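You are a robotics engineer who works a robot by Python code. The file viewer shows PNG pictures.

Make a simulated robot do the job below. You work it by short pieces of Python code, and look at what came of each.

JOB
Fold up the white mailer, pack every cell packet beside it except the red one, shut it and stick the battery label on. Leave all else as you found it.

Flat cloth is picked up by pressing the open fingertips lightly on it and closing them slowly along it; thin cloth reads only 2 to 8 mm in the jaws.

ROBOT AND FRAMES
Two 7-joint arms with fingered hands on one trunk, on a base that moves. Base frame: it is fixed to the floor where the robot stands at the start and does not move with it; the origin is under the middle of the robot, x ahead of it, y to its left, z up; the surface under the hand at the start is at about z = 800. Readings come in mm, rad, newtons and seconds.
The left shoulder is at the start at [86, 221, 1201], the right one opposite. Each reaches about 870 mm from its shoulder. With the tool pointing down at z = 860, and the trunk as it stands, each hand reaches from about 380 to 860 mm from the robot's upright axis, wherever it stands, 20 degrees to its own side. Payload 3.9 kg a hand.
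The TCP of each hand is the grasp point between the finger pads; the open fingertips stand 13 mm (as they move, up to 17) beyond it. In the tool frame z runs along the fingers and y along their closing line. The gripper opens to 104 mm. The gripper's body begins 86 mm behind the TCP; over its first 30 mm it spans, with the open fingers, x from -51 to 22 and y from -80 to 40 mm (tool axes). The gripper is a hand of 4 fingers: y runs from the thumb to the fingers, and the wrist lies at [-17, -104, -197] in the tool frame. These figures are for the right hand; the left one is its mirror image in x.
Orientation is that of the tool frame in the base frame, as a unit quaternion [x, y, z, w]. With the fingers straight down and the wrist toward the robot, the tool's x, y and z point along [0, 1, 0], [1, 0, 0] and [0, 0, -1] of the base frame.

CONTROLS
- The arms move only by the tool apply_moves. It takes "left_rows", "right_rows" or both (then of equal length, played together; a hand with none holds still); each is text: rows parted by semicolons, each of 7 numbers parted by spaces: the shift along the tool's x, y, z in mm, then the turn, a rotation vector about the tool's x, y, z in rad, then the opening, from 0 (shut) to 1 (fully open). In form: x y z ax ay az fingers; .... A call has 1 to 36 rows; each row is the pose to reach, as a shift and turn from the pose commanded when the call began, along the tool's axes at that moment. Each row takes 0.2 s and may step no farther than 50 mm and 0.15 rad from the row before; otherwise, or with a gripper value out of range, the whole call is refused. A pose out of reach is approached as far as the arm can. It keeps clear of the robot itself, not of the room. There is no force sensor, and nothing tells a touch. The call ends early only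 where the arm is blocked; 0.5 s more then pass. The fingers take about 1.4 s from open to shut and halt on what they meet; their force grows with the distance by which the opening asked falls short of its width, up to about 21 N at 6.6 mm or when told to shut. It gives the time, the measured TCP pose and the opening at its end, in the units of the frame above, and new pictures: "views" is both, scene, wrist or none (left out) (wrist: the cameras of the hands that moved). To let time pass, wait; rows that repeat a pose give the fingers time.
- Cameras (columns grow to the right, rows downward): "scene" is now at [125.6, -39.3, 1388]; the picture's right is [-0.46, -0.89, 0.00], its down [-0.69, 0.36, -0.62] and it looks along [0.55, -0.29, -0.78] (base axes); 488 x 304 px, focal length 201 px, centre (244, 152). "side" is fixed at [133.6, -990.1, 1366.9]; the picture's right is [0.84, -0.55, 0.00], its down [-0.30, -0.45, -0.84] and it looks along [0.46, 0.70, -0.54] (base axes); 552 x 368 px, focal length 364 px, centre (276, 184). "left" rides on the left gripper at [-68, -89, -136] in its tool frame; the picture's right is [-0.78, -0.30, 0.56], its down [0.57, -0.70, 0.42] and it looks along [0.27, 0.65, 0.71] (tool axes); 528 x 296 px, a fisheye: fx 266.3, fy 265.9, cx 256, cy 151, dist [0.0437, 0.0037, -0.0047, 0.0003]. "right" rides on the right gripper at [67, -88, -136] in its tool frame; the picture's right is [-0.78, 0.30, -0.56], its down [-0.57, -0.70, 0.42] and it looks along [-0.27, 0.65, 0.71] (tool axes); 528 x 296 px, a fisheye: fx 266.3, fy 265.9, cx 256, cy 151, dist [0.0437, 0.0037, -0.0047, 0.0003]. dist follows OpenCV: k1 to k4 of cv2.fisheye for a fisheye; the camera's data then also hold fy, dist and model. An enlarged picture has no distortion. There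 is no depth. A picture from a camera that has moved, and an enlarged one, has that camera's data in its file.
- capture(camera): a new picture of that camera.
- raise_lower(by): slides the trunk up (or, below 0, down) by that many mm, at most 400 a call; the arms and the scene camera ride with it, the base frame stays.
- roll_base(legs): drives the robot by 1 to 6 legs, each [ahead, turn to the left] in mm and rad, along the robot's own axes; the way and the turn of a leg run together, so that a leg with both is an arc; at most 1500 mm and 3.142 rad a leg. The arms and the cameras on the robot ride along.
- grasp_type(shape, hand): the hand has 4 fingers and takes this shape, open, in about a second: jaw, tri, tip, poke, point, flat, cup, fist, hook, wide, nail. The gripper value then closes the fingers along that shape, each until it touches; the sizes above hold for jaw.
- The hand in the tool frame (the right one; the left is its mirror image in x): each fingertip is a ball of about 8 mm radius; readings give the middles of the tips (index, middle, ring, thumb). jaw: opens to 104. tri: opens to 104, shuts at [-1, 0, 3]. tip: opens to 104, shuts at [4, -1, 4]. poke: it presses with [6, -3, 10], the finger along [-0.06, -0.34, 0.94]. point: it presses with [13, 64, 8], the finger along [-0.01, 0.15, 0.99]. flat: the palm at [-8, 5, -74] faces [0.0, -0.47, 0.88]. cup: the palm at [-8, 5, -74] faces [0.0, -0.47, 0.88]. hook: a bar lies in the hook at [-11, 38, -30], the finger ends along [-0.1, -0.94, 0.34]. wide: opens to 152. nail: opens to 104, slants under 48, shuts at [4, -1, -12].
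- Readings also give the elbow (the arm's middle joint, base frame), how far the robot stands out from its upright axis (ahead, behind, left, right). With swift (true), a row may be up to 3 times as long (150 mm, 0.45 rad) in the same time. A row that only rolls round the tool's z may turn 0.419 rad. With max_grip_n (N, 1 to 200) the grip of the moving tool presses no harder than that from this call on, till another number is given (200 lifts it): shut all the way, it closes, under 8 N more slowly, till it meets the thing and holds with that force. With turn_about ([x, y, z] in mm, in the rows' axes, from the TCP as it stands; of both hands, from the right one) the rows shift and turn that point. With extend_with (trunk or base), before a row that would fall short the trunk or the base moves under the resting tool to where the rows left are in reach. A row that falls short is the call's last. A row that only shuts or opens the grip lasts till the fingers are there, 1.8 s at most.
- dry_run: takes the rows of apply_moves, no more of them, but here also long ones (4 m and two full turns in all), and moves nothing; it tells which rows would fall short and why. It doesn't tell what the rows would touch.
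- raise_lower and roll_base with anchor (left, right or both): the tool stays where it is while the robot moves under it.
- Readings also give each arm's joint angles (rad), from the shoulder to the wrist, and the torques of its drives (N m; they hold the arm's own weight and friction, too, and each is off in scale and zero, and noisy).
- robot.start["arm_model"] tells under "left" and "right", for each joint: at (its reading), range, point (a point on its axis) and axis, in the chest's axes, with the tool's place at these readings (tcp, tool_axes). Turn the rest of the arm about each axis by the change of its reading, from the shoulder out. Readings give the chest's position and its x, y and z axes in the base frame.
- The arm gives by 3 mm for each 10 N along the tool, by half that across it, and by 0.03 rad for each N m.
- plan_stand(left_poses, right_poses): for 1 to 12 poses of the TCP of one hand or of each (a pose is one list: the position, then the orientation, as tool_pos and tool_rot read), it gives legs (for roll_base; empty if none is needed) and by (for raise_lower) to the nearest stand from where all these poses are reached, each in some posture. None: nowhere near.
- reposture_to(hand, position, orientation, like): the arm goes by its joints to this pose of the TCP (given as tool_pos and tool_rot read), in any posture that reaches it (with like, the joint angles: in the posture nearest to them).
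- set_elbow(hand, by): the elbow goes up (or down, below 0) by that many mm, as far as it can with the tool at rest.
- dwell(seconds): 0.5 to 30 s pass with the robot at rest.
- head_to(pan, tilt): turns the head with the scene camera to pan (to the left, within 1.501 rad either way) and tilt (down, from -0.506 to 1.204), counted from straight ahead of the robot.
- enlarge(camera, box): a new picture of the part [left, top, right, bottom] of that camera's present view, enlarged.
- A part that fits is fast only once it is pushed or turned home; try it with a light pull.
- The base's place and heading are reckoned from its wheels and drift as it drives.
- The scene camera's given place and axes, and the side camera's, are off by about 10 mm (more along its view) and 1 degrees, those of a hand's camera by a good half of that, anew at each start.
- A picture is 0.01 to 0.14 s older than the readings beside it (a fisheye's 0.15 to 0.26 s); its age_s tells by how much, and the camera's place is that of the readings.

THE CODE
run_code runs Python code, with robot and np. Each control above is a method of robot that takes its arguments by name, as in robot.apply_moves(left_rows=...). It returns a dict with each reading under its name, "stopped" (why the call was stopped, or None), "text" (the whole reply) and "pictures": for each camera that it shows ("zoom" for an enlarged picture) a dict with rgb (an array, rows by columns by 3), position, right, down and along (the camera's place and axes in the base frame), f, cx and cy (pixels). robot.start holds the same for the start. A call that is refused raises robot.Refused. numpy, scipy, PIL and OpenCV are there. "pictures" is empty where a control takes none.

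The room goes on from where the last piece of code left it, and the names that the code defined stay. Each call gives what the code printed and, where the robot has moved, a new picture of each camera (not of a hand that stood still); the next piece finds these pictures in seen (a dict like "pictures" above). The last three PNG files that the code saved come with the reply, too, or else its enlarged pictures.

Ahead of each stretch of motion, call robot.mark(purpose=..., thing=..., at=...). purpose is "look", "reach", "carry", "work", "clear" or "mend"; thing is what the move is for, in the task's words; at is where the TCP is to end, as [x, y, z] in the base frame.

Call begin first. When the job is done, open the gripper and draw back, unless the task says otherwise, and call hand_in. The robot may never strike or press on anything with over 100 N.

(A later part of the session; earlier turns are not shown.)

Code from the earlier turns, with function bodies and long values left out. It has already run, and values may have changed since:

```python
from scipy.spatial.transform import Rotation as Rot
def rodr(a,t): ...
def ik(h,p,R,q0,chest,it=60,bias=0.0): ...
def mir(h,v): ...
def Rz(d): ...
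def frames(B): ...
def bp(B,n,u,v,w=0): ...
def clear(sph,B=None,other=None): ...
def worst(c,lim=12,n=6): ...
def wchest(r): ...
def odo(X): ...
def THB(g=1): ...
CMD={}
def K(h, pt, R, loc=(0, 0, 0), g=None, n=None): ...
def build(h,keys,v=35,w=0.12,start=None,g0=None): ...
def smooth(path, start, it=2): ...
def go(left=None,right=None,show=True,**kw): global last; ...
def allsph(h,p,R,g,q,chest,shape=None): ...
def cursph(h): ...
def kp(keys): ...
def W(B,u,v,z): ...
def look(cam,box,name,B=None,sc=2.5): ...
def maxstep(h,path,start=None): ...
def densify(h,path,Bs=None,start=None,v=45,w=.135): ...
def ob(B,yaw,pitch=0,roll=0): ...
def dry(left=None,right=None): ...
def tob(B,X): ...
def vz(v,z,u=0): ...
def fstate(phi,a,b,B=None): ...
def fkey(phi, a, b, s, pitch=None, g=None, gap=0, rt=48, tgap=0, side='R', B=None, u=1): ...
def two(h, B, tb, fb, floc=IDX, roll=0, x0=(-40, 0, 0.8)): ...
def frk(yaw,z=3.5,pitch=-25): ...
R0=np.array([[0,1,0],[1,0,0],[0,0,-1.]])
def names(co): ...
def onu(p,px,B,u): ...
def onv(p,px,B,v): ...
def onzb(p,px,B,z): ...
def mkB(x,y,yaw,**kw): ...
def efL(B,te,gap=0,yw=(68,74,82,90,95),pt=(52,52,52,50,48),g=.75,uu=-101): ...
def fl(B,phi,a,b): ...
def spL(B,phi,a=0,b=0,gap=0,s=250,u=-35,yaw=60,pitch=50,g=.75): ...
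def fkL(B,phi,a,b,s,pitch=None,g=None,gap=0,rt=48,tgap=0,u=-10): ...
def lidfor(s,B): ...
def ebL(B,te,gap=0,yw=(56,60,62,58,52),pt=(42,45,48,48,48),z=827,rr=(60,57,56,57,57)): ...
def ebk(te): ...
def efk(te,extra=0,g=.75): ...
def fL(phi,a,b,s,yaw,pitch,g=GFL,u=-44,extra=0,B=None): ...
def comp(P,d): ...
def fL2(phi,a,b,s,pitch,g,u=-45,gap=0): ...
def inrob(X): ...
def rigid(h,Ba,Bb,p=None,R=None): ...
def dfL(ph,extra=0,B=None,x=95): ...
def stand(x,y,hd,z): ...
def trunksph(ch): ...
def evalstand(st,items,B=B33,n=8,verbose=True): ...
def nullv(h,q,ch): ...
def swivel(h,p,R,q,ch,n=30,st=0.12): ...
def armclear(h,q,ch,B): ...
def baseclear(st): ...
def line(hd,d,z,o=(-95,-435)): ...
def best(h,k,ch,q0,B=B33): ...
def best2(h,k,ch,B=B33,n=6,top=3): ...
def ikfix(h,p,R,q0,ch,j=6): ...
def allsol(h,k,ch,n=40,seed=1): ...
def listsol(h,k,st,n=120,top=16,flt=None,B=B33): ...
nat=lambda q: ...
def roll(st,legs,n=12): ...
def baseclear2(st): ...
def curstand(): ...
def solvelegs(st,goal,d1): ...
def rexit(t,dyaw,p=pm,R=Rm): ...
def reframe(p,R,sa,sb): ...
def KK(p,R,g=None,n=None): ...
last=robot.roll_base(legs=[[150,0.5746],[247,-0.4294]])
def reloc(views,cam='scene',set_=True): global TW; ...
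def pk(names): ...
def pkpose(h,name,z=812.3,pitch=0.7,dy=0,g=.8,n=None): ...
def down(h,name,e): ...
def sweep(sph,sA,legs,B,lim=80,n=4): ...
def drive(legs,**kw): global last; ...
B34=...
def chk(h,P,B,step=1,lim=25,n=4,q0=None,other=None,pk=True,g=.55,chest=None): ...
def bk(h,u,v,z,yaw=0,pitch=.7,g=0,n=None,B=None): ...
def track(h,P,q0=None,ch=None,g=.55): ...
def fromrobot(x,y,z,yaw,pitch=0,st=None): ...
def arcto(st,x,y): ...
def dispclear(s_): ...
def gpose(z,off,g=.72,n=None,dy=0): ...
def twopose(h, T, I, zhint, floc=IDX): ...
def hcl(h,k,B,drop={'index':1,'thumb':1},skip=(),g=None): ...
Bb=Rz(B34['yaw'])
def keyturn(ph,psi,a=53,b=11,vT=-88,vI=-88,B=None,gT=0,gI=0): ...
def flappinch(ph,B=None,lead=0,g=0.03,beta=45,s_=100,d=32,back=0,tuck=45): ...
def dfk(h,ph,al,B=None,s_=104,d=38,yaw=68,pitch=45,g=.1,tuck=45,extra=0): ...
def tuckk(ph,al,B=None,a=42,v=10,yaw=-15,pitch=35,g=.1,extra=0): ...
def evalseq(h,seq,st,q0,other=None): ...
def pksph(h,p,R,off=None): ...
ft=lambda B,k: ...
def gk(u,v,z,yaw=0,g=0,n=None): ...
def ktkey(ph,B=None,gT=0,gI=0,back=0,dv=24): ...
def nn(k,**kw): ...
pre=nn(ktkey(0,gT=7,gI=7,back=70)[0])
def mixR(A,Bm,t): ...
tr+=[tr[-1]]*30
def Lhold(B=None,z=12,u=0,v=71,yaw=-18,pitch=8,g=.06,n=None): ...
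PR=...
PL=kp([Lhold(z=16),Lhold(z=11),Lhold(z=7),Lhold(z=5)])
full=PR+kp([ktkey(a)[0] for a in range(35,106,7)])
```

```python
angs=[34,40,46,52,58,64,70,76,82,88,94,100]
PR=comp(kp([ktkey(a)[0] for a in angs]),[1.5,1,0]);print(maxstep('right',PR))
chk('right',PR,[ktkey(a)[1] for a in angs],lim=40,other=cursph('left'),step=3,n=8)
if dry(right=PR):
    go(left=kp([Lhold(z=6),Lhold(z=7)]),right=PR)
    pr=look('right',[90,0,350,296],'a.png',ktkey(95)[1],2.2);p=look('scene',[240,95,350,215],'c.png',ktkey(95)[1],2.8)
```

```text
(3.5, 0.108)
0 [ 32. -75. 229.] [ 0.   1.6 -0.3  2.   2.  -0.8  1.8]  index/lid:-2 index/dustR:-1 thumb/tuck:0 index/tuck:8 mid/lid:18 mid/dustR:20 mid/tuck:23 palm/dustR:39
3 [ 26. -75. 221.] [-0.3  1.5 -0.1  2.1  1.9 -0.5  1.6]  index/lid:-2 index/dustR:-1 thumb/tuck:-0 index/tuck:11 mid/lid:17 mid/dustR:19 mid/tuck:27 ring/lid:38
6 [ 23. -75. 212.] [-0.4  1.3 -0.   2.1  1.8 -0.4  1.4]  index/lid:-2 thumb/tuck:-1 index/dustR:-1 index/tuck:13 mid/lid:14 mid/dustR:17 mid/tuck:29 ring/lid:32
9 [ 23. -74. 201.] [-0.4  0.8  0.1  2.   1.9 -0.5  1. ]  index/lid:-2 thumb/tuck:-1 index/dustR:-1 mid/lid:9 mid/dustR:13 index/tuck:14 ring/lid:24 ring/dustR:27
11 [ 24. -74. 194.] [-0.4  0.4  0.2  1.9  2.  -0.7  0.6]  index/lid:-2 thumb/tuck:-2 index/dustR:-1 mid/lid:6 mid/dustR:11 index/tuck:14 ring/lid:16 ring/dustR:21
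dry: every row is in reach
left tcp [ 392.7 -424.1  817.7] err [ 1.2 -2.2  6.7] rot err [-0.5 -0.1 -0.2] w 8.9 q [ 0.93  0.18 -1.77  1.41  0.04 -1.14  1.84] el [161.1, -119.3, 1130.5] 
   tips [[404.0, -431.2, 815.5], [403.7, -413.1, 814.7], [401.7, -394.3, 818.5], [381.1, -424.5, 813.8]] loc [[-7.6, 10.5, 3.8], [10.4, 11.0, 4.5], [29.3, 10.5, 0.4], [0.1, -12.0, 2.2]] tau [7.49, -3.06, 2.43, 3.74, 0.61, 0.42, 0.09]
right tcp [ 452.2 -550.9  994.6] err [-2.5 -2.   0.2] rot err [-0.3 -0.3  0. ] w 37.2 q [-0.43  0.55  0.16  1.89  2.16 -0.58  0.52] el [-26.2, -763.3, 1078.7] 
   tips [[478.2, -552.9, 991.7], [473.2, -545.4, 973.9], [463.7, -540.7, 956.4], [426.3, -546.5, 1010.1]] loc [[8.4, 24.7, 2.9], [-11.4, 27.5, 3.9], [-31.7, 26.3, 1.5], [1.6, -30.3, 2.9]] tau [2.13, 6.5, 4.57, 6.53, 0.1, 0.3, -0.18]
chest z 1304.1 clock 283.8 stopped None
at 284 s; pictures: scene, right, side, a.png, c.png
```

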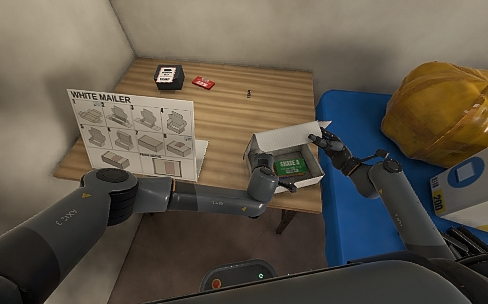

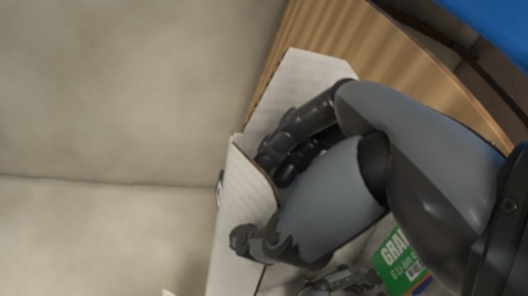

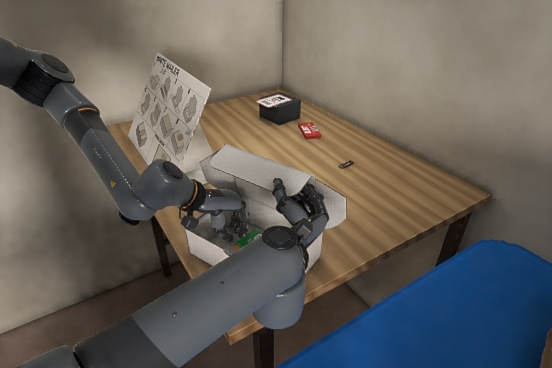

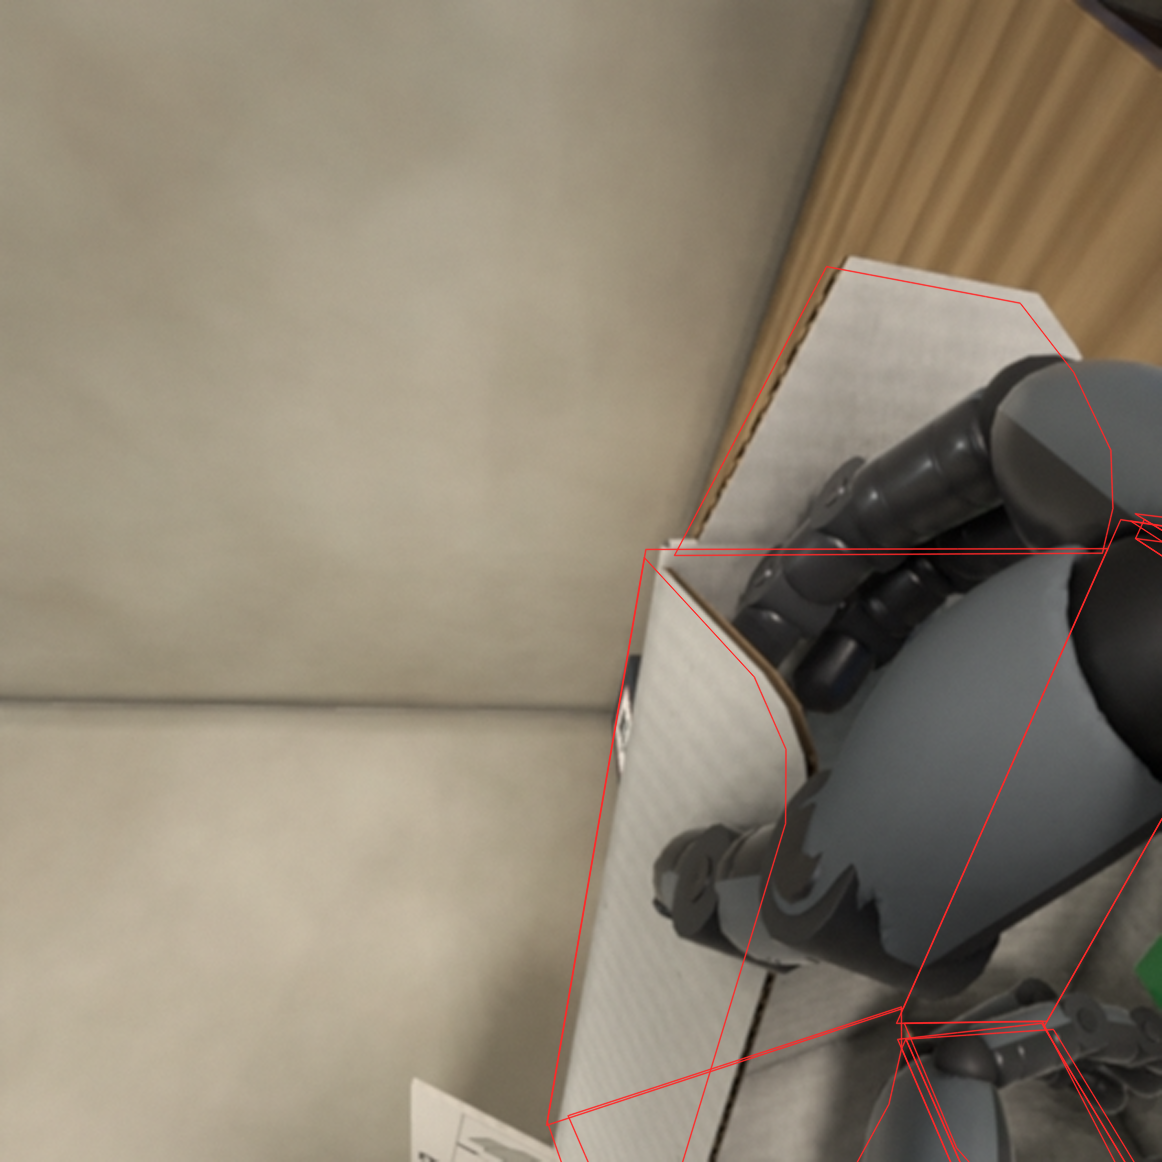

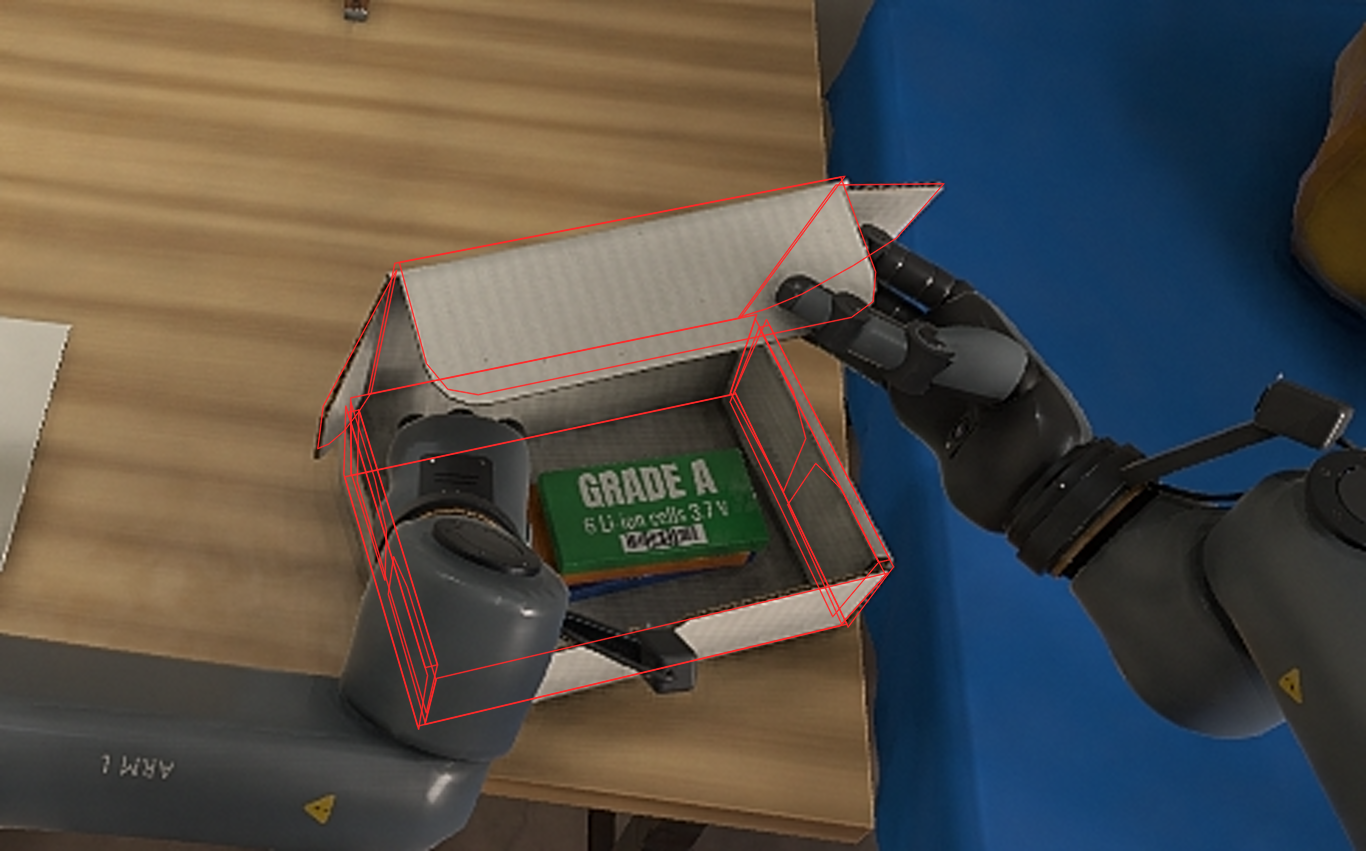

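```python
def fp(ph,al=None,lead=0,g=0.03,beta=55,s_=102,d=34,back=0,tuck=47,B=None,dl=None):
    B=dict(B or B34)
    if al is not None: B['lid']=180-al-B['back']
    Bx=dict(B,dustR=ph,tuck=tuck)
    if dl is not None: Bx['dustL']=dl
    t,Rf=frames(Bx)['dustR'];es,ed,en=Rf[:,0],-Rf[:,1],-Rf[:,2]
    z=-(np.cos(np.radians(beta))*ed+np.sin(np.radians(beta))*es);R=np.c_[np.cross(en,z),en,z]
    R=rodr(np.cross(ed,-en),np.radians(lead))@R
    return K('right',bp(Bx,'dustR',146.5+s_,-103.5-d,0)-R[:,2]*back,R,(0,0,3),g=g,n=1),Bx
ch=wchest(last);oL=cursph('left')
k,Bx=fp(0,lead=20);print((Bb.T@k['R']).round(2))
for beta in (45,55,65):
    for ph,al,lead in ((60,None,15),(92,62,-10),(92,40,0),(92,40,-15),(92,40,-28),(92,33,-15)):
        k,Bx=fp(ph,al,lead,beta=beta);q,e=ik('right',k['p'],k['R'],[-.3,.2,.1,2,-.2,-.6,1.3],ch,it=80,bias=.05)
        s_=allsph('right',k['p'],k['R'],.03,q,ch);c=clear(s_,Bx,oL if al is None else None);c={a:b for a,b in c.items() if a[1]!='dustR' or a[0] in('palm','wrist','fore')}
        print(beta,ph,al,lead,tob(B34,k['p']+k['R']@[-17,-104,-197]).round(),q.round(1),'ERR %.0f'%e if e>2 else '',worst(c,22,4))
```

```text
[[ 0.16  0.92  0.35]
 [ 0.77 -0.34  0.54]
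 [ 0.62  0.18 -0.77]]
45 60 None 15 [-164.  -60.  260.] [-0.4 -0.1  0.   2.1 -0.5 -0.6  1.6]  index/lid:22
45 92 62 -10 [-204.  -21.  183.] [-0.6  0.2 -0.2  1.9 -1.4 -0.5  3. ] ERR 35 index/lid:18
45 92 40 0 [-214.    7.   80.] [-0.5 -0.3  0.   1.8  0.5  0.5  0.9]  ring/brR:-3 ring/outR:-3 ring/inR:-1 ring/earFR:3
45 92 40 -15 [-229.  -35.   63.] [-0.5 -0.3  0.1  1.6 -0.   0.6  1.3]  ring/brR:1 ring/outR:1 ring/inR:2 ring/earFR:9
45 92 40 -28 [-236.  -76.   55.] [-0.5 -0.1  0.1  1.6 -0.   0.7  1.3]  ring/brR:5 ring/outR:5 ring/inR:7 thumb/front:12
45 92 33 -15 [-225.  -35.   25.] [-0.4 -0.2  0.1  1.5  0.   0.8  1.4]  ring/brR:-9 ring/outR:-8 ring/inR:-5 thumb/front:-4
55 60 None 15 [-145.  -53.  289.] [-0.4 -0.1 -0.   2.1 -0.5 -0.8  1.5]  index/lid:21
55 92 62 -10 [-194.  -17.  216.] [-0.6 -0.3  0.   2.  -1.1 -0.3  2.1]  index/lid:17
55 92 40 0 [-217.    6.  115.] [-0.6 -0.4  0.   2.   1.   0.3  0.3]  ring/brR:-1 ring/outR:-1 ring/inR:-0 ring/earFR:4
55 92 40 -15 [-232.  -30.   97.] [-0.6 -0.3  0.1  1.8  0.   0.4  1.1]  ring/brR:2 ring/outR:2 ring/inR:3 ring/earFR:8
55 92 40 -28 [-240.  -65.   88.] [-0.5 -0.2  0.1  1.7 -0.1  0.5  1.3]  ring/brR:6 ring/outR:6 ring/inR:8 ring/earFR:13
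55 92 33 -15 [-233.  -30.   59.] [-0.5 -0.3  0.1  1.6  0.1  0.6  1.2]  ring/outR:-9 ring/brR:-9 ring/inR:-4 ring/earFR:-3
65 60 None 15 [-122.  -46.  314.] [-0.3 -0.  -0.1  2.1 -0.5 -1.1  1.5]  thumb/tuck:13 index/lid:21
65 92 62 -10 [-178.  -13.  247.] [-0.5 -0.2 -0.1  2.  -0.9 -0.6  1.9]  thumb/tuck:12 palm/tuck:14 index/lid:17
65 92 40 0 [-214.    5.  150.] [-0.7 -0.1 -0.1  1.8 -1.5 -0.4  3. ] ERR 117 ring/brR:1 ring/inR:1 ring/outR:2 ring/earFR:5
65 92 40 -15 [-229.  -23.  131.] [-0.6 -0.4  0.1  2.   0.6  0.1  0.5]  ring/brR:3 ring/outR:3 ring/inR:5 ring/earFR:8
65 92 40 -28 [-239.  -53.  120.] [-0.6 -0.3  0.1  1.8 -0.3  0.3  1.2]  ring/brR:7 ring/outR:7 ring/inR:10 ring/earFR:13
65 92 33 -15 [-234.  -23.   93.] [-0.6 -0.4  0.1  1.8  0.1  0.4  1. ]  ring/brR:-9 ring/outR:-9 ring/earFR:-4 ring/inR:-4
at 284 s; pictures: none, as the robot has not moved
```

```python
FP=dict(beta=45,s_=100,d=31)
e0=np.array([1.5,1,0])
rel=[ktkey(93,gT=.5),ktkey(86,gT=1.5),ktkey(79,gT=3),ktkey(72,gT=5,gI=1),ktkey(66,gT=9,gI=2),ktkey(62,gT=14,gI=3,back=12),ktkey(60,gT=16,gI=4,back=36)]
P1=comp(kp([a[0] for a in rel]),e0);Bs=[dict(B34,tuck=a) for a in (92,84,75,66,56,47,47)]
pre=nn(fp(0,g=.32,back=72,**FP)[0]);print(tob(B34,pre['p']).round(),tob(B34,P1[-1][0]).round(),Rot.from_matrix(P1[-1][1].T@pre['R']).magnitude())
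P2=build('right',[KK(W(B34,-2,-150,250),mixR(P1[-1][1],pre['R'],.25),.5),KK(W(B34,22,-185,250),mixR(P1[-1][1],pre['R'],.7),.38),pre,nn(fp(0,g=.3,back=40,**FP)[0])],v=30,w=.125,start=P1[-1][:2],g0=P1[-1][2])
P2=smooth(P2,P1[-1][:2],1);PR=P1+P2;Bs+=[dict(B34,tuck=47)]*len(P2)
chk('right',PR,Bs,lim=20,other=oL);print(maxstep('right',PR));dry(right=PR)
```

```text
[  52. -188.  223.] [  13. -108.  233.] 1.5928775029536455
0 [ 23. -74. 199.] [-0.4  0.7  0.1  2.   2.  -0.5  0.8]  index/lid:-2 thumb/tuck:-2 index/dustR:-1 mid/lid:8
1 [ 23. -74. 203.] [-0.5  0.9  0.1  2.   1.9 -0.4  1. ]  index/lid:-2 thumb/tuck:-1 index/dustR:-0 mid/lid:10
2 [ 22. -74. 208.] [-0.5  1.1  0.   2.1  1.8 -0.4  1.3]  index/lid:-2 thumb/tuck:-1 index/dustR:-0 mid/lid:12
3 [ 23. -75. 213.] [-0.4  1.2  0.   2.1  1.7 -0.5  1.5]  index/lid:-1 thumb/tuck:-1 index/dustR:1 index/tuck:13
4 [ 23. -75. 219.] [-0.4  1.3  0.   2.1  1.8 -0.6  1.6]  thumb/tuck:-1 index/lid:-0 index/dustR:2 index/tuck:13
5 [ 20. -86. 226.] [-0.3  1.4  0.   2.1  1.8 -0.8  1.7]  thumb/tuck:-0 index/lid:4 index/dustR:6 index/tuck:12
6 [  13. -108.  233.] [-0.3  1.4  0.1  2.   1.9 -0.9  1.7]  thumb/tuck:6 index/dustR:12 index/lid:16 index/tuck:17
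7 [   9. -119.  237.] [-0.4  1.3  0.2  2.   1.9 -0.9  1.5]  thumb/tuck:11 index/dustR:15
8 [   5. -129.  242.] [-0.4  1.3  0.2  2.   1.8 -1.   1.4]  thumb/tuck:20
9 [   2. -140.  246.] [-0.4  1.2  0.3  2.   1.8 -1.   1.3]  
10 [  -0. -149.  249.] [-0.4  1.2  0.3  2.   1.8 -1.   1.2]  
11 [   2. -156.  250.] [-0.4  1.1  0.3  1.9  1.8 -1.   1.1]  
12 [   6. -162.  250.] [-0.3  1.1  0.3  1.9  1.8 -1.1  1. ]  
13 [  10. -167.  250.] [-0.3  1.   0.3  1.9  1.7 -1.1  0.8]  
14 [  14. -173.  250.] [-0.3  1.   0.3  1.9  1.7 -1.1  0.7]  
15 [  18. -179.  250.] [-0.2  1.   0.3  1.8  1.7 -1.1  0.6]  
16 [  23. -184.  248.] [-0.2  0.9  0.4  1.8  1.7 -1.1  0.4]  
17 [  30. -186.  243.] [-0.2  0.9  0.3  1.8  1.7 -1.1  0.3]  
18 [  37. -186.  236.] [-0.1  0.9  0.3  1.7  1.7 -1.1  0.1]  
19 [  45. -187.  229.] [-0.1  0.8  0.3  1.7  1.7 -1.2 -0. ]  
20 [  51. -185.  222.] [-0.1  0.8  0.3  1.6  1.7 -1.2 -0.1]  
21 [  54. -176.  211.] [-0.   0.8  0.3  1.6  1.7 -1.1 -0.2]  
22 [  56. -165.  200.] [-0.   0.8  0.3  1.7  1.7 -1.1 -0.2]  mid/dustR:14 thumb/dustR:15 index/dustR:16
(24.5, 0.152)
dry: every row is in reach
at 284 s; pictures: scene, side
```

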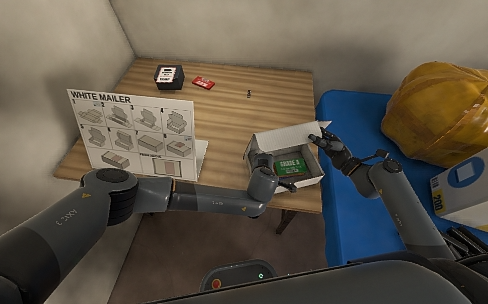

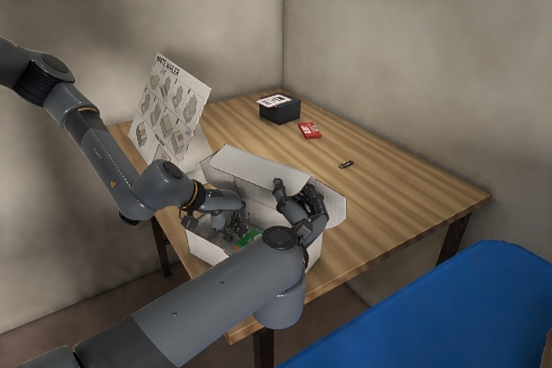

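```python
PR2=densify('right',PR[:-1],w=.145);print(len(PR2),maxstep('right',PR2))
robot.mark(purpose='reach',thing='right dust flap of the white mailer',at=odo(fp(0,**FP)[0]['p']))
go(right=PR2)
B35=dict(B34,tuck=47)
pr=look('right',[90,0,350,296],'a.png',B35,2.2);p=look('scene',[240,95,350,215],'c.png',B35,2.8)
```

```text
23 (24.5, 0.145)
right tcp [ 518.4 -633.8 1011.2] err [-0.8  0.2 -0.3] rot err [-0.1 -0.1 -0. ] w 33.0 q [-0.1   1.05  0.14  1.63  2.   -0.93 -0.24] el [96.8, -838.5, 1162.9] 
   tips [[536.0, -616.4, 1019.0], [543.7, -629.2, 1005.3], [552.8, -643.6, 993.3], [495.7, -640.6, 1004.8]] loc [[9.4, 23.8, 4.7], [-10.9, 23.7, 4.3], [-31.5, 24.6, 1.3], [0.0, -24.4, 2.4]] tau [6.83, 12.08, 8.27, 5.03, 0.28, 0.51, 0.04]
chest z 1304.7 clock 289.6 stopped None
at 290 s; pictures: scene, right, side, a.png, c.png
```

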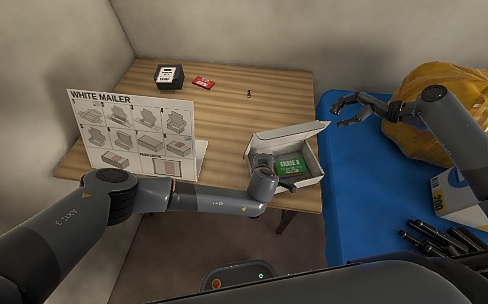

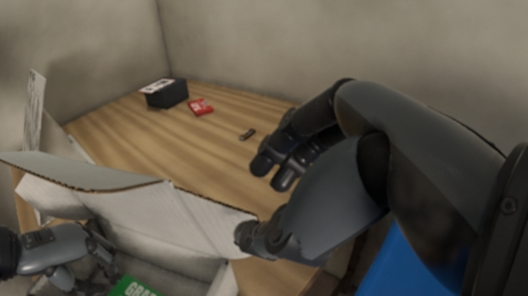

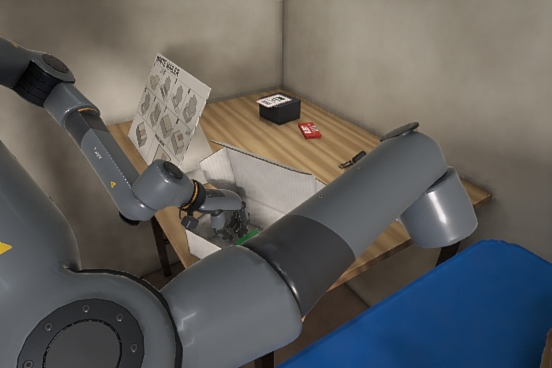

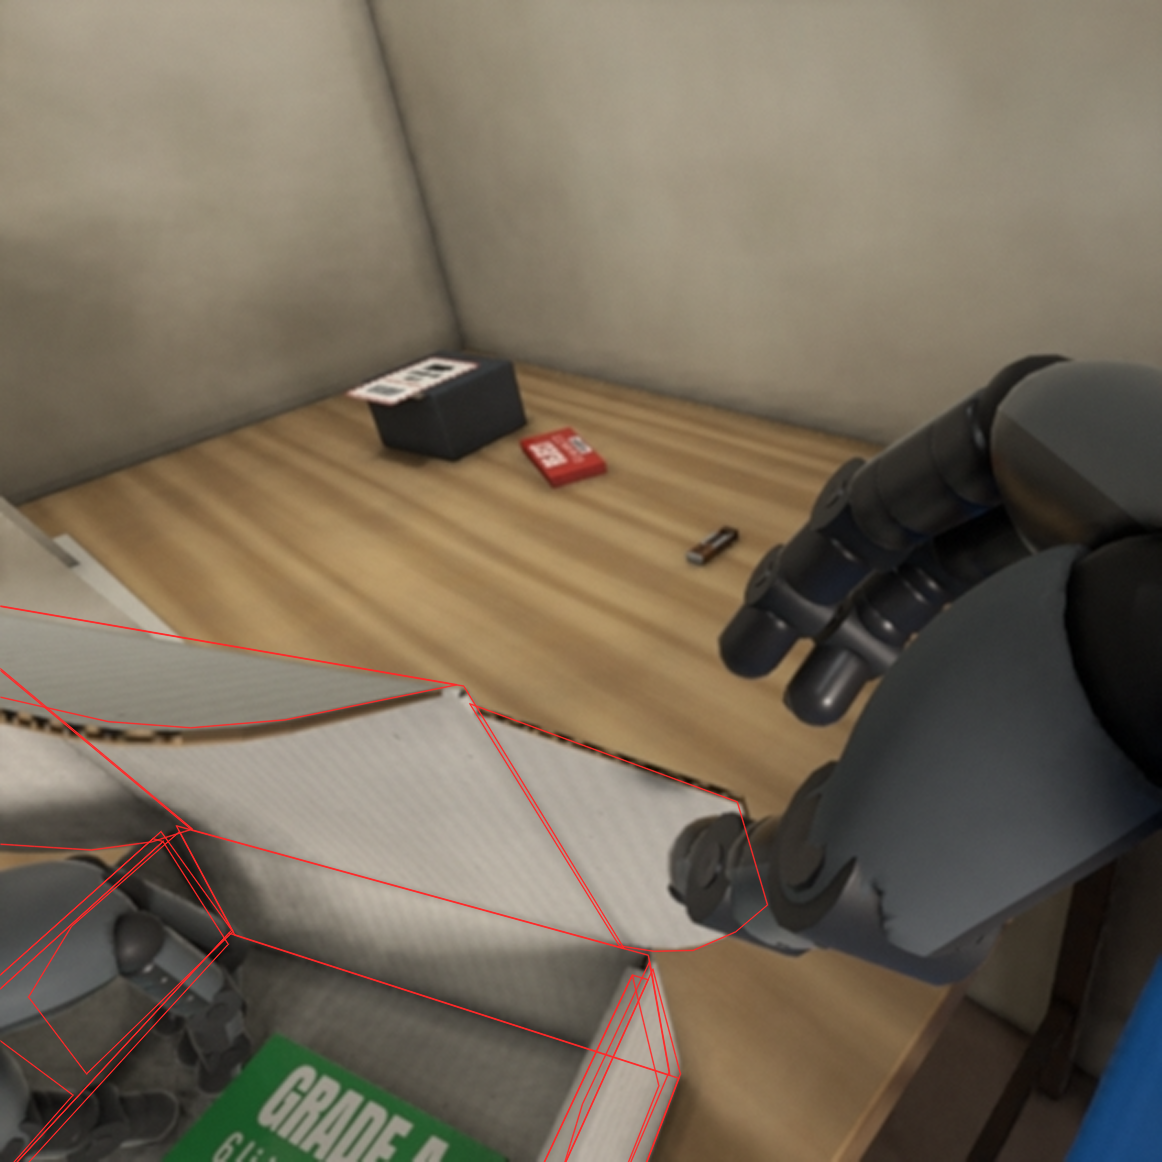

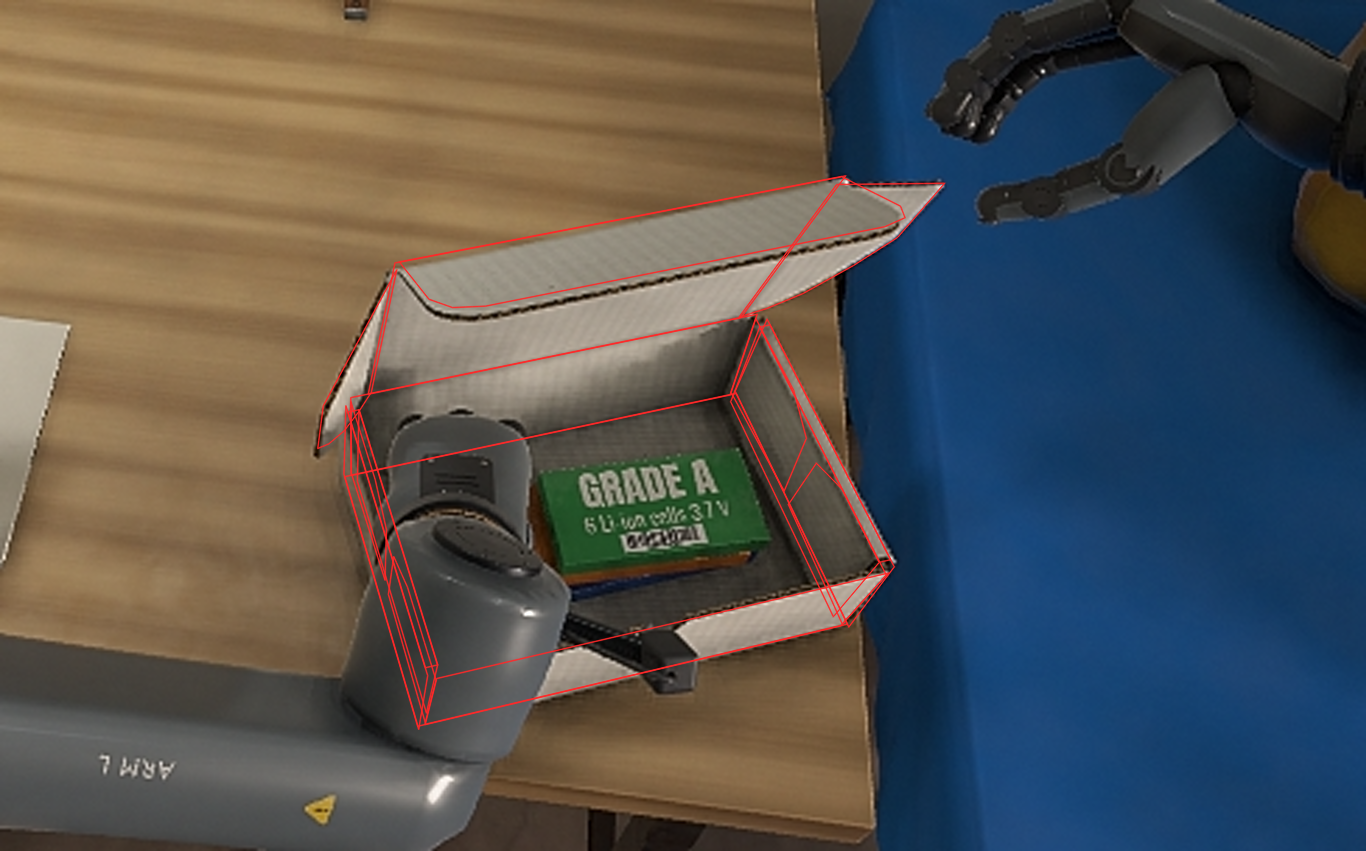

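```python
FP=dict(beta=45,s_=100,d=31,tuck=53);B35['tuck']=53
A=[fp(0,g=.28,back=38,**FP),fp(0,g=.22,back=16,**FP),fp(0,g=.18,back=3,**FP),fp(0,g=.16,back=0,**FP),fp(0,g=0,**FP)]
Fo=[(2,4),(5,8),(9,11),(15,12),(23,12),(32,10)];Fo2=[(41,8),(50,5),(59,1),(68,-4),(77,-9),(85,-13),(90,-16)]
A+=[fp(a,lead=l,g=0,**FP) for a,l in Fo];A2=[fp(a,lead=l,g=0,**FP) for a,l in Fo2]
PR=kp([a[0] for a in A]);PR2=kp([a[0] for a in A2]);print(maxstep('right',PR+PR2))
chk('right',PR+PR2,[a[1] for a in A+A2],lim=45,other=oL,pk=False,g=.03,n=9,step=3)
if dry(right=PR+PR2):
    robot.mark(purpose='work',thing='right dust flap of the white mailer',at=odo(PR2[-1][0]))
    go(right=PR)
    pr=look('right',[90,0,350,296],'a.png',A[-1][1],2.2);p=look('scene',[240,95,350,215],'c.png',A[-1][1],2.8)
```

```text
(22.0, 0.14)
0 [  57. -163.  199.] [-0.1  1.   0.1  1.6  1.9 -0.9 -0.2]  mid/dustR:13 thumb/dustR:13 index/dustR:14 ring/dustR:19 index/lid:45
3 [  62. -137.  173.] [-0.1  0.9  0.1  1.7  1.8 -0.9 -0.2]  thumb/dustR:6 mid/dustR:7 index/dustR:7 ring/dustR:7 index/lid:19 thumb/lid:24 mid/lid:30 palm/dustR:38 index/tuck:43
6 [  59. -136.  172.] [-0.2  0.8  0.1  1.8  1.6 -0.7  0.1]  ring/dustR:-4 mid/dustR:-1 thumb/dustR:-0 index/dustR:1 index/lid:17 thumb/lid:20 mid/lid:29 palm/dustR:37 index/tuck:42
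9 [  49. -134.  170.] [-0.4  0.6  0.1  2.   0.9 -0.5  0.7]  ring/dustR:-5 mid/dustR:-2 thumb/dustR:-0 index/dustR:1 index/lid:18 thumb/lid:20 mid/lid:30 palm/dustR:36 index/tuck:43
12 [  37. -125.  168.] [-0.4  0.1  0.1  2.1  0.2 -0.6  1. ]  ring/dustR:-2 mid/dustR:-1 thumb/dustR:-0 index/dustR:0 index/lid:17 thumb/lid:22 mid/lid:29 palm/dustR:37 thumb/tuck:38
15 [  30. -111.  166.] [-0.4 -0.1  0.   2.1 -0.3 -0.6  1.3]  index/dustR:-1 thumb/dustR:-1 mid/dustR:1 ring/dustR:3 index/lid:15 thumb/lid:24 mid/lid:28 thumb/tuck:36 index/tuck:39
17 [  29. -104.  166.] [-0.5 -0.1 -0.   2.1 -0.5 -0.6  1.6]  index/dustR:-2 thumb/dustR:-1 mid/dustR:1 ring/dustR:6 index/lid:14 fore/o_wrist:19 thumb/lid:24 fore/o_palm:26 mid/lid:27
dry: right hand would fall short: row 17 (row 17: the arm would meet the robot's body; short by 3.0 mm and 0.052 rad; another posture of the arm reaches the last pose; with extend_with the robot looks for a place from which the rows are in reach)
right fingertips at the last pose, as now bent (base frame): [[491.0, -607.0, 972.0], [482.0, -614.0, 956.0], [471.0, -623.0, 940.0], [459.0, -570.0, 963.0]]
at 290 s; pictures: scene, side
```

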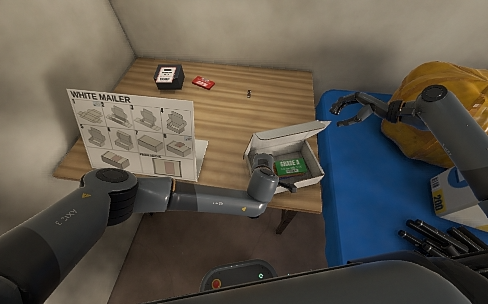

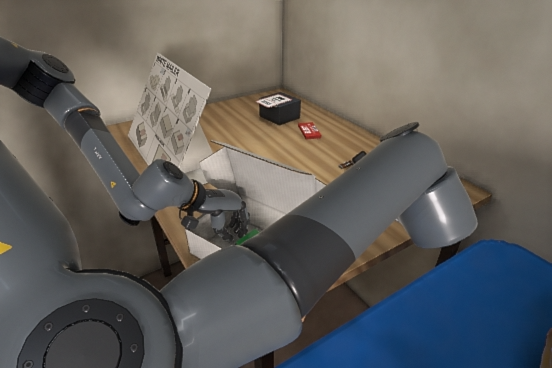

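```python
Fo2=[(41,7),(50,3),(59,-2),(68,-8),(76,-15),(83,-21)];A2=[fp(a,lead=l,g=0,**FP) for a,l in Fo2];PR2=kp([a[0] for a in A2])
if dry(right=PR+PR2):
    robot.mark(purpose='work',thing='right dust flap of the white mailer',at=odo(PR2[-1][0]))
    go(right=PR)
    pr=look('right',[90,0,350,296],'a.png',A[-1][1],2.2);p=look('scene',[240,95,350,215],'c.png',A[-1][1],2.8)
```

```text
dry: every row is in reach
right tcp [ 493.6 -596.3  969.6] err [-0.3 -0.7  0.4] rot err [-0.4 -0.2  0.2] w 0.0 q [-0.42  0.51  0.05  2.07  0.56 -0.47  0.96] el [-29.5, -749.1, 1066.8] 
   tips [[500.7, -591.6, 973.8], [501.9, -603.4, 960.2], [499.0, -617.2, 947.0], [488.1, -593.0, 966.6]] loc [[7.0, 5.4, 3.4], [-10.7, 8.8, 3.8], [-29.8, 9.1, 1.1], [-0.9, -6.8, 2.1]] tau [3.26, 5.84, 5.33, 9.18, -0.79, 1.17, 0.11]
chest z 1304.8 clock 293.3 stopped None
at 293 s; pictures: scene, right, side, a.png, c.png
```

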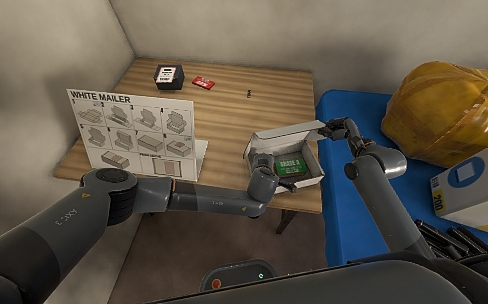

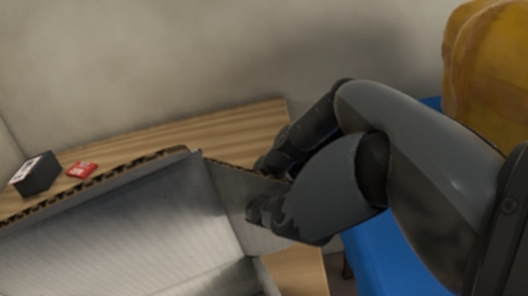

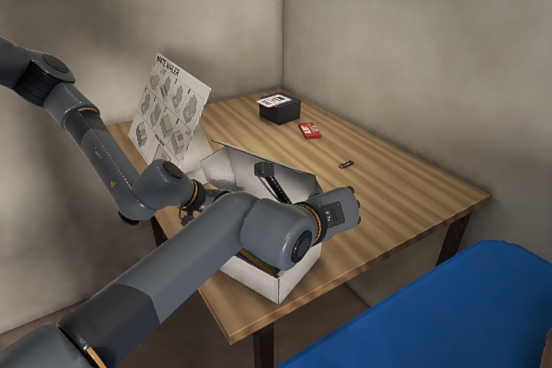

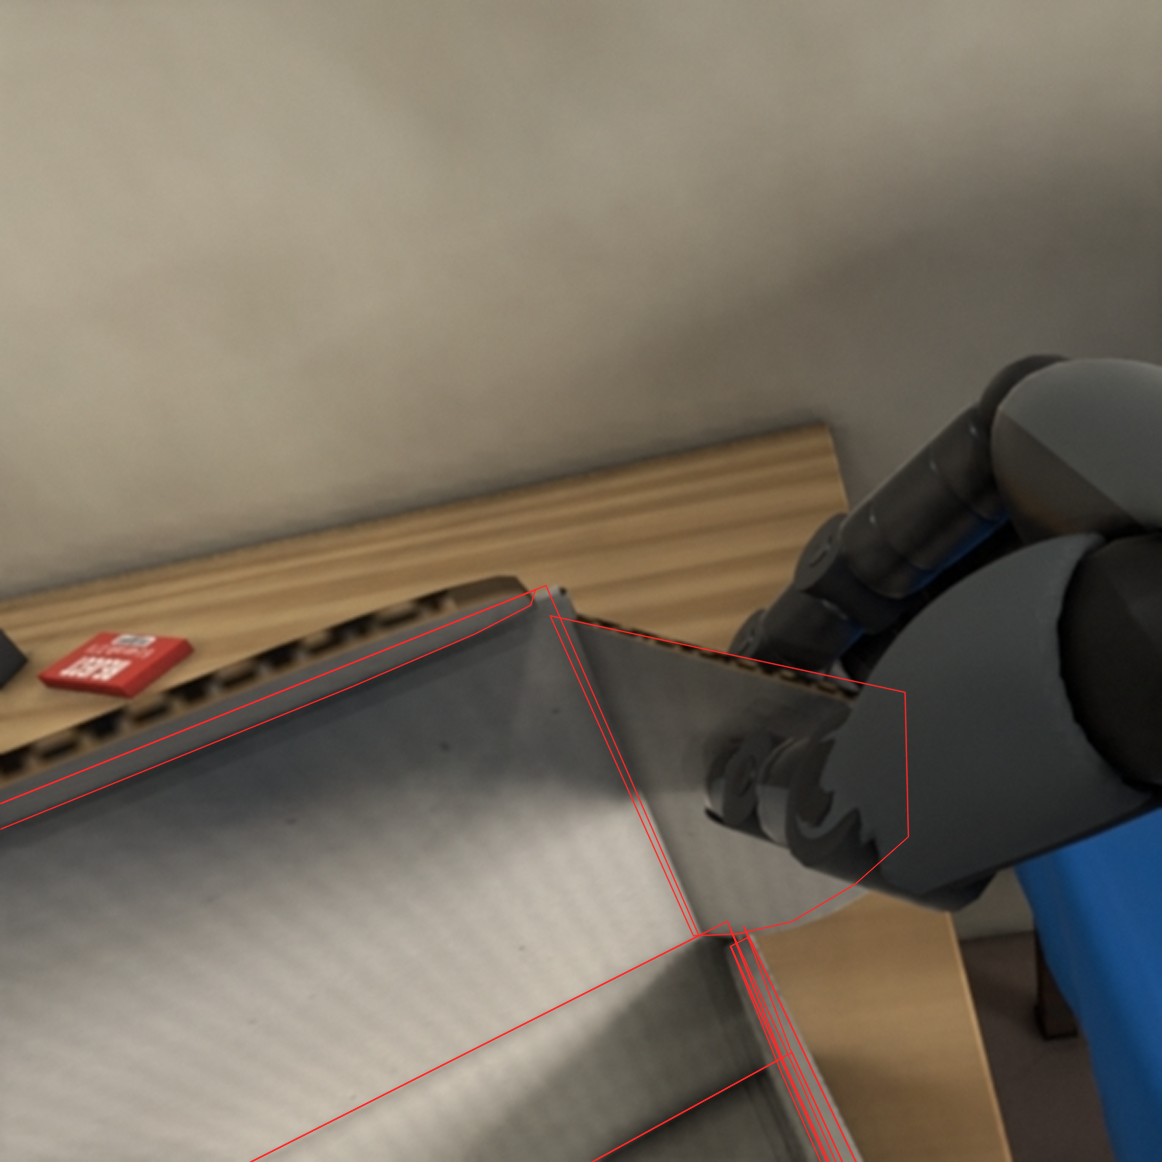

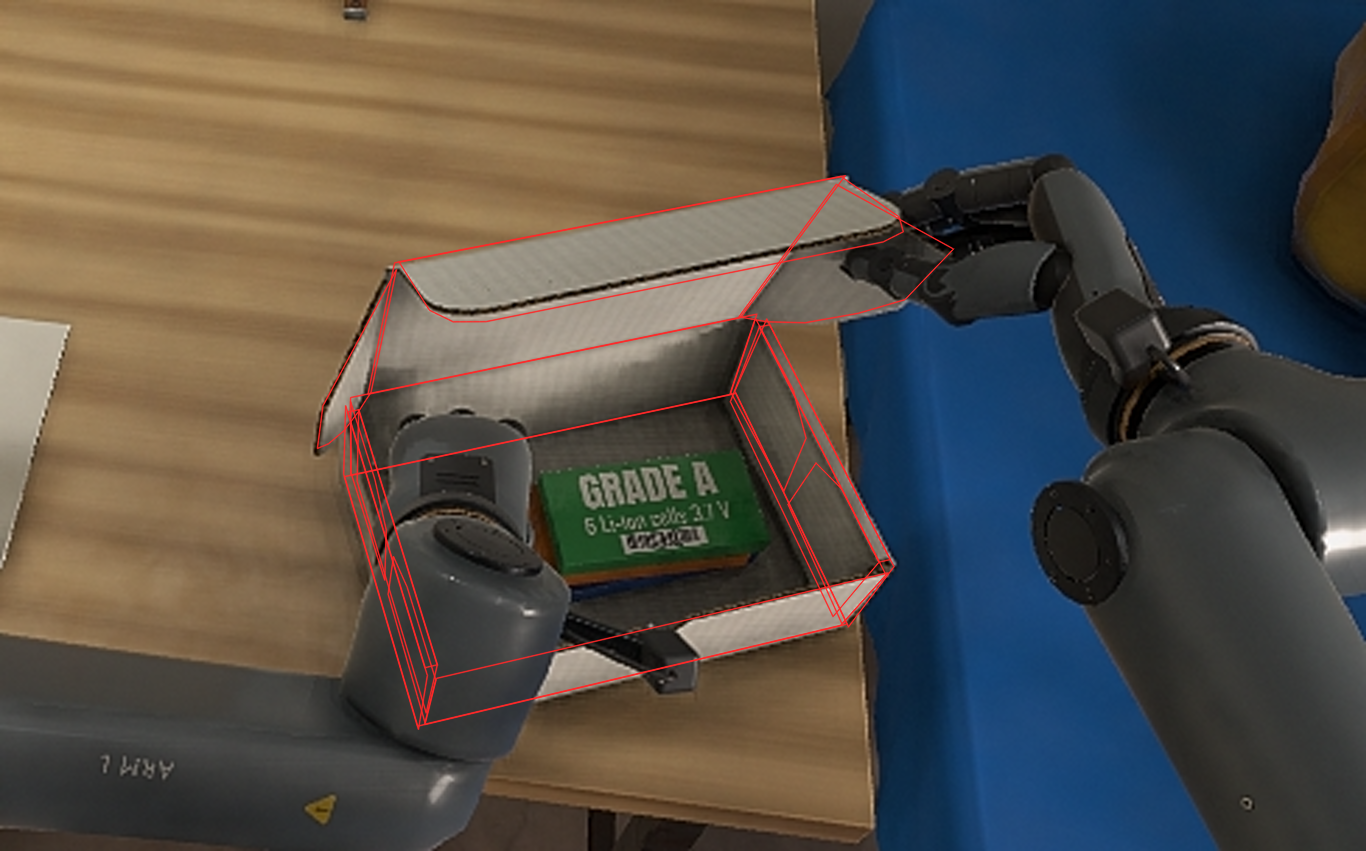

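```python
B35['tuck']=50;FP['tuck']=50
def side(h,gam=40,yo=20,tilt=8,B=None):
    # hand from the side and above, fingers toward the back, thumb leading
    sg=1 if h=='left' else -1;B=B or B35
    return Rz(B['yaw']+sg*yo)@rodr(np.array([0,1.,0]),-np.radians(tilt))@rodr(np.array([1.,0,0]),-sg*np.radians(gam))@R0
def dpush(h,ph,al=None,B=None,s_=103,d=42,extra=0,g=.1,oth=None,**kw):
    B=dict(B or B35);sg=1 if h=='left' else -1;n_='dustL' if sg>0 else 'dustR'
    if al is not None: B['lid']=180-al-B['back']
    Bx=dict(B,**{n_:ph})
    if oth is not None: Bx['dustR' if sg>0 else 'dustL']=oth
    return K(h,bp(Bx,n_,146.5+s_,sg*(103.5+d),-9.4-extra),side(h,B=B,**kw),THB(g),g=g,n=1),Bx
print((Bb.T@side('right')).round(2),(Bb.T@side('left')).round(2))
ch=wchest(last)
for h,ph0 in (('right',29),('left',47)):
  for yo in (5,20):
    q=np.array(last[h+'_joint angles'])
    for ph,al in ((ph0,None),(60,77),(93,68),(93,50),(93,32)):
        k,Bx=dpush(h,ph,al,yo=yo);q,e=ik(h,k['p'],k['R'],q,ch,it=80,bias=.05);s_=allsph(h,k['p'],k['R'],.1,q,ch);s_['thumb']=(s_['thumb'][0][:-1],s_['thumb'][1][:-1])
        print(h,yo,ph,al,tob(B35,k['p']+k['R']@mir(h,(-17,-104,-197))).round(),q.round(1),'ERR %.0f'%e if e>2 else '',worst(clear(s_,Bx),25,5))
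```

```text
[[ 0.18  0.93  0.32]
 [ 0.75 -0.34  0.57]
 [ 0.64  0.14 -0.76]] [[-0.18  0.93  0.32]
 [ 0.75  0.34 -0.57]
 [-0.64  0.14 -0.76]]
right 5 29 None [ -71. -276.  299.] [-0.1  1.2 -0.1  1.8  1.9 -0.6 -0. ]  thumb/dustR:-8 index/dustR:21
right 5 60 77 [ -94. -264.  293.] [-0.2  1.2 -0.   1.9  1.8 -0.6 -0. ]  thumb/dustR:1 index/dustR:10 index/lid:14 mid/dustR:21
right 5 93 68 [-118. -242.  280.] [-0.3  1.1 -0.   2.   1.8 -0.5  0. ]  index/dustR:-6 index/lid:-0 thumb/dustR:3 mid/dustR:8 mid/lid:15
right 5 93 50 [-138. -242.  252.] [-0.4  1.1 -0.   1.9  1.8 -0.5 -0.1]  index/dustR:-6 index/lid:-0 thumb/dustR:3 mid/dustR:8 mid/lid:17
right 5 93 32 [-149. -242.  219.] [-0.4  1.  -0.   1.9  1.8 -0.6 -0.2]  index/dustR:-6 index/lid:2 thumb/dustR:3 mid/brR:4 mid/outR:4
right 20 29 None [-101. -240.  299.] [-0.3  1.1 -0.1  1.9  1.2 -0.4  0.6]  thumb/dustR:-12
right 20 60 77 [-123. -228.  293.] [-0.4  1.1 -0.1  2.   1.2 -0.4  0.7]  thumb/dustR:-3 index/dustR:16 index/lid:21 mid/dustR:25
right 20 93 68 [-147. -206.  280.] [-0.5  1.  -0.1  2.1  1.  -0.4  0.7]  index/dustR:1 thumb/dustR:2 index/lid:7 mid/dustR:15 mid/lid:22
right 20 93 50 [-168. -206.  252.] [-0.5  1.  -0.1  2.1  1.  -0.3  0.7]  index/dustR:1 thumb/dustR:2 index/lid:8 mid/dustR:15 thumb/tuck:23
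right 20 93 32 [-179. -206.  219.] [-0.5  1.  -0.2  2.   1.1 -0.2  0.6]  index/dustR:1 thumb/dustR:2 mid/brR:7 mid/outR:7 index/lid:10
left 5 47 None [-83. 270. 297.] [ 0.7  0.7 -1.4  2.  -0.3 -1.   2.3]  thumb/dustL:-3 index/dustL:15 index/lid:20 mid/dustL:24
left 5 60 77 [-94. 264. 293.] [ 0.6  0.7 -1.3  2.  -0.3 -1.   2.2]  thumb/dustL:1 index/dustL:10 index/lid:14 mid/dustL:21
left 5 93 68 [-118.  242.  280.] [ 0.5  0.6 -1.3  1.9 -0.4 -1.   2.1]  index/dustL:-6 index/lid:-0 thumb/dustL:3 mid/dustL:8 mid/lid:15
left 5 93 50 [-138.  242.  252.] [ 0.4  0.5 -1.3  1.9 -0.5 -1.   2.1]  index/dustL:-6 index/lid:-0 thumb/dustL:3 mid/dustL:8 mid/lid:17
left 5 93 32 [-149.  242.  219.] [ 0.3  0.5 -1.3  1.8 -0.6 -0.9  2.1]  index/dustL:-6 index/lid:2 thumb/dustL:3 mid/brL:4 mid/outL:4
left 20 47 None [-113.  234.  297.] [ 0.6  0.6 -1.4  1.9 -0.3 -1.3  2.4]  thumb/dustL:-7 index/dustL:20
left 20 60 77 [-123.  228.  293.] [ 0.5  0.5 -1.3  1.9 -0.4 -1.3  2.3]  thumb/dustL:-3 index/dustL:16 index/lid:21 mid/dustL:25
left 20 93 68 [-147.  206.  280.] [ 0.4  0.4 -1.3  1.9 -0.5 -1.3  2.2]  index/dustL:1 thumb/dustL:2 index/lid:7 mid/dustL:15 mid/lid:22
left 20 93 50 [-168.  206.  252.] [ 0.3  0.4 -1.3  1.8 -0.6 -1.2  2.2]  index/dustL:1 thumb/dustL:2 index/lid:8 mid/dustL:15 thumb/tuck:23
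left 20 93 32 [-179.  206.  219.] [ 0.2  0.3 -1.3  1.7 -0.7 -1.1  2.3]  index/dustL:1 thumb/dustL:2 mid/brL:7 mid/outL:7 index/lid:10
at 293 s; pictures: none, as the robot has not moved
```

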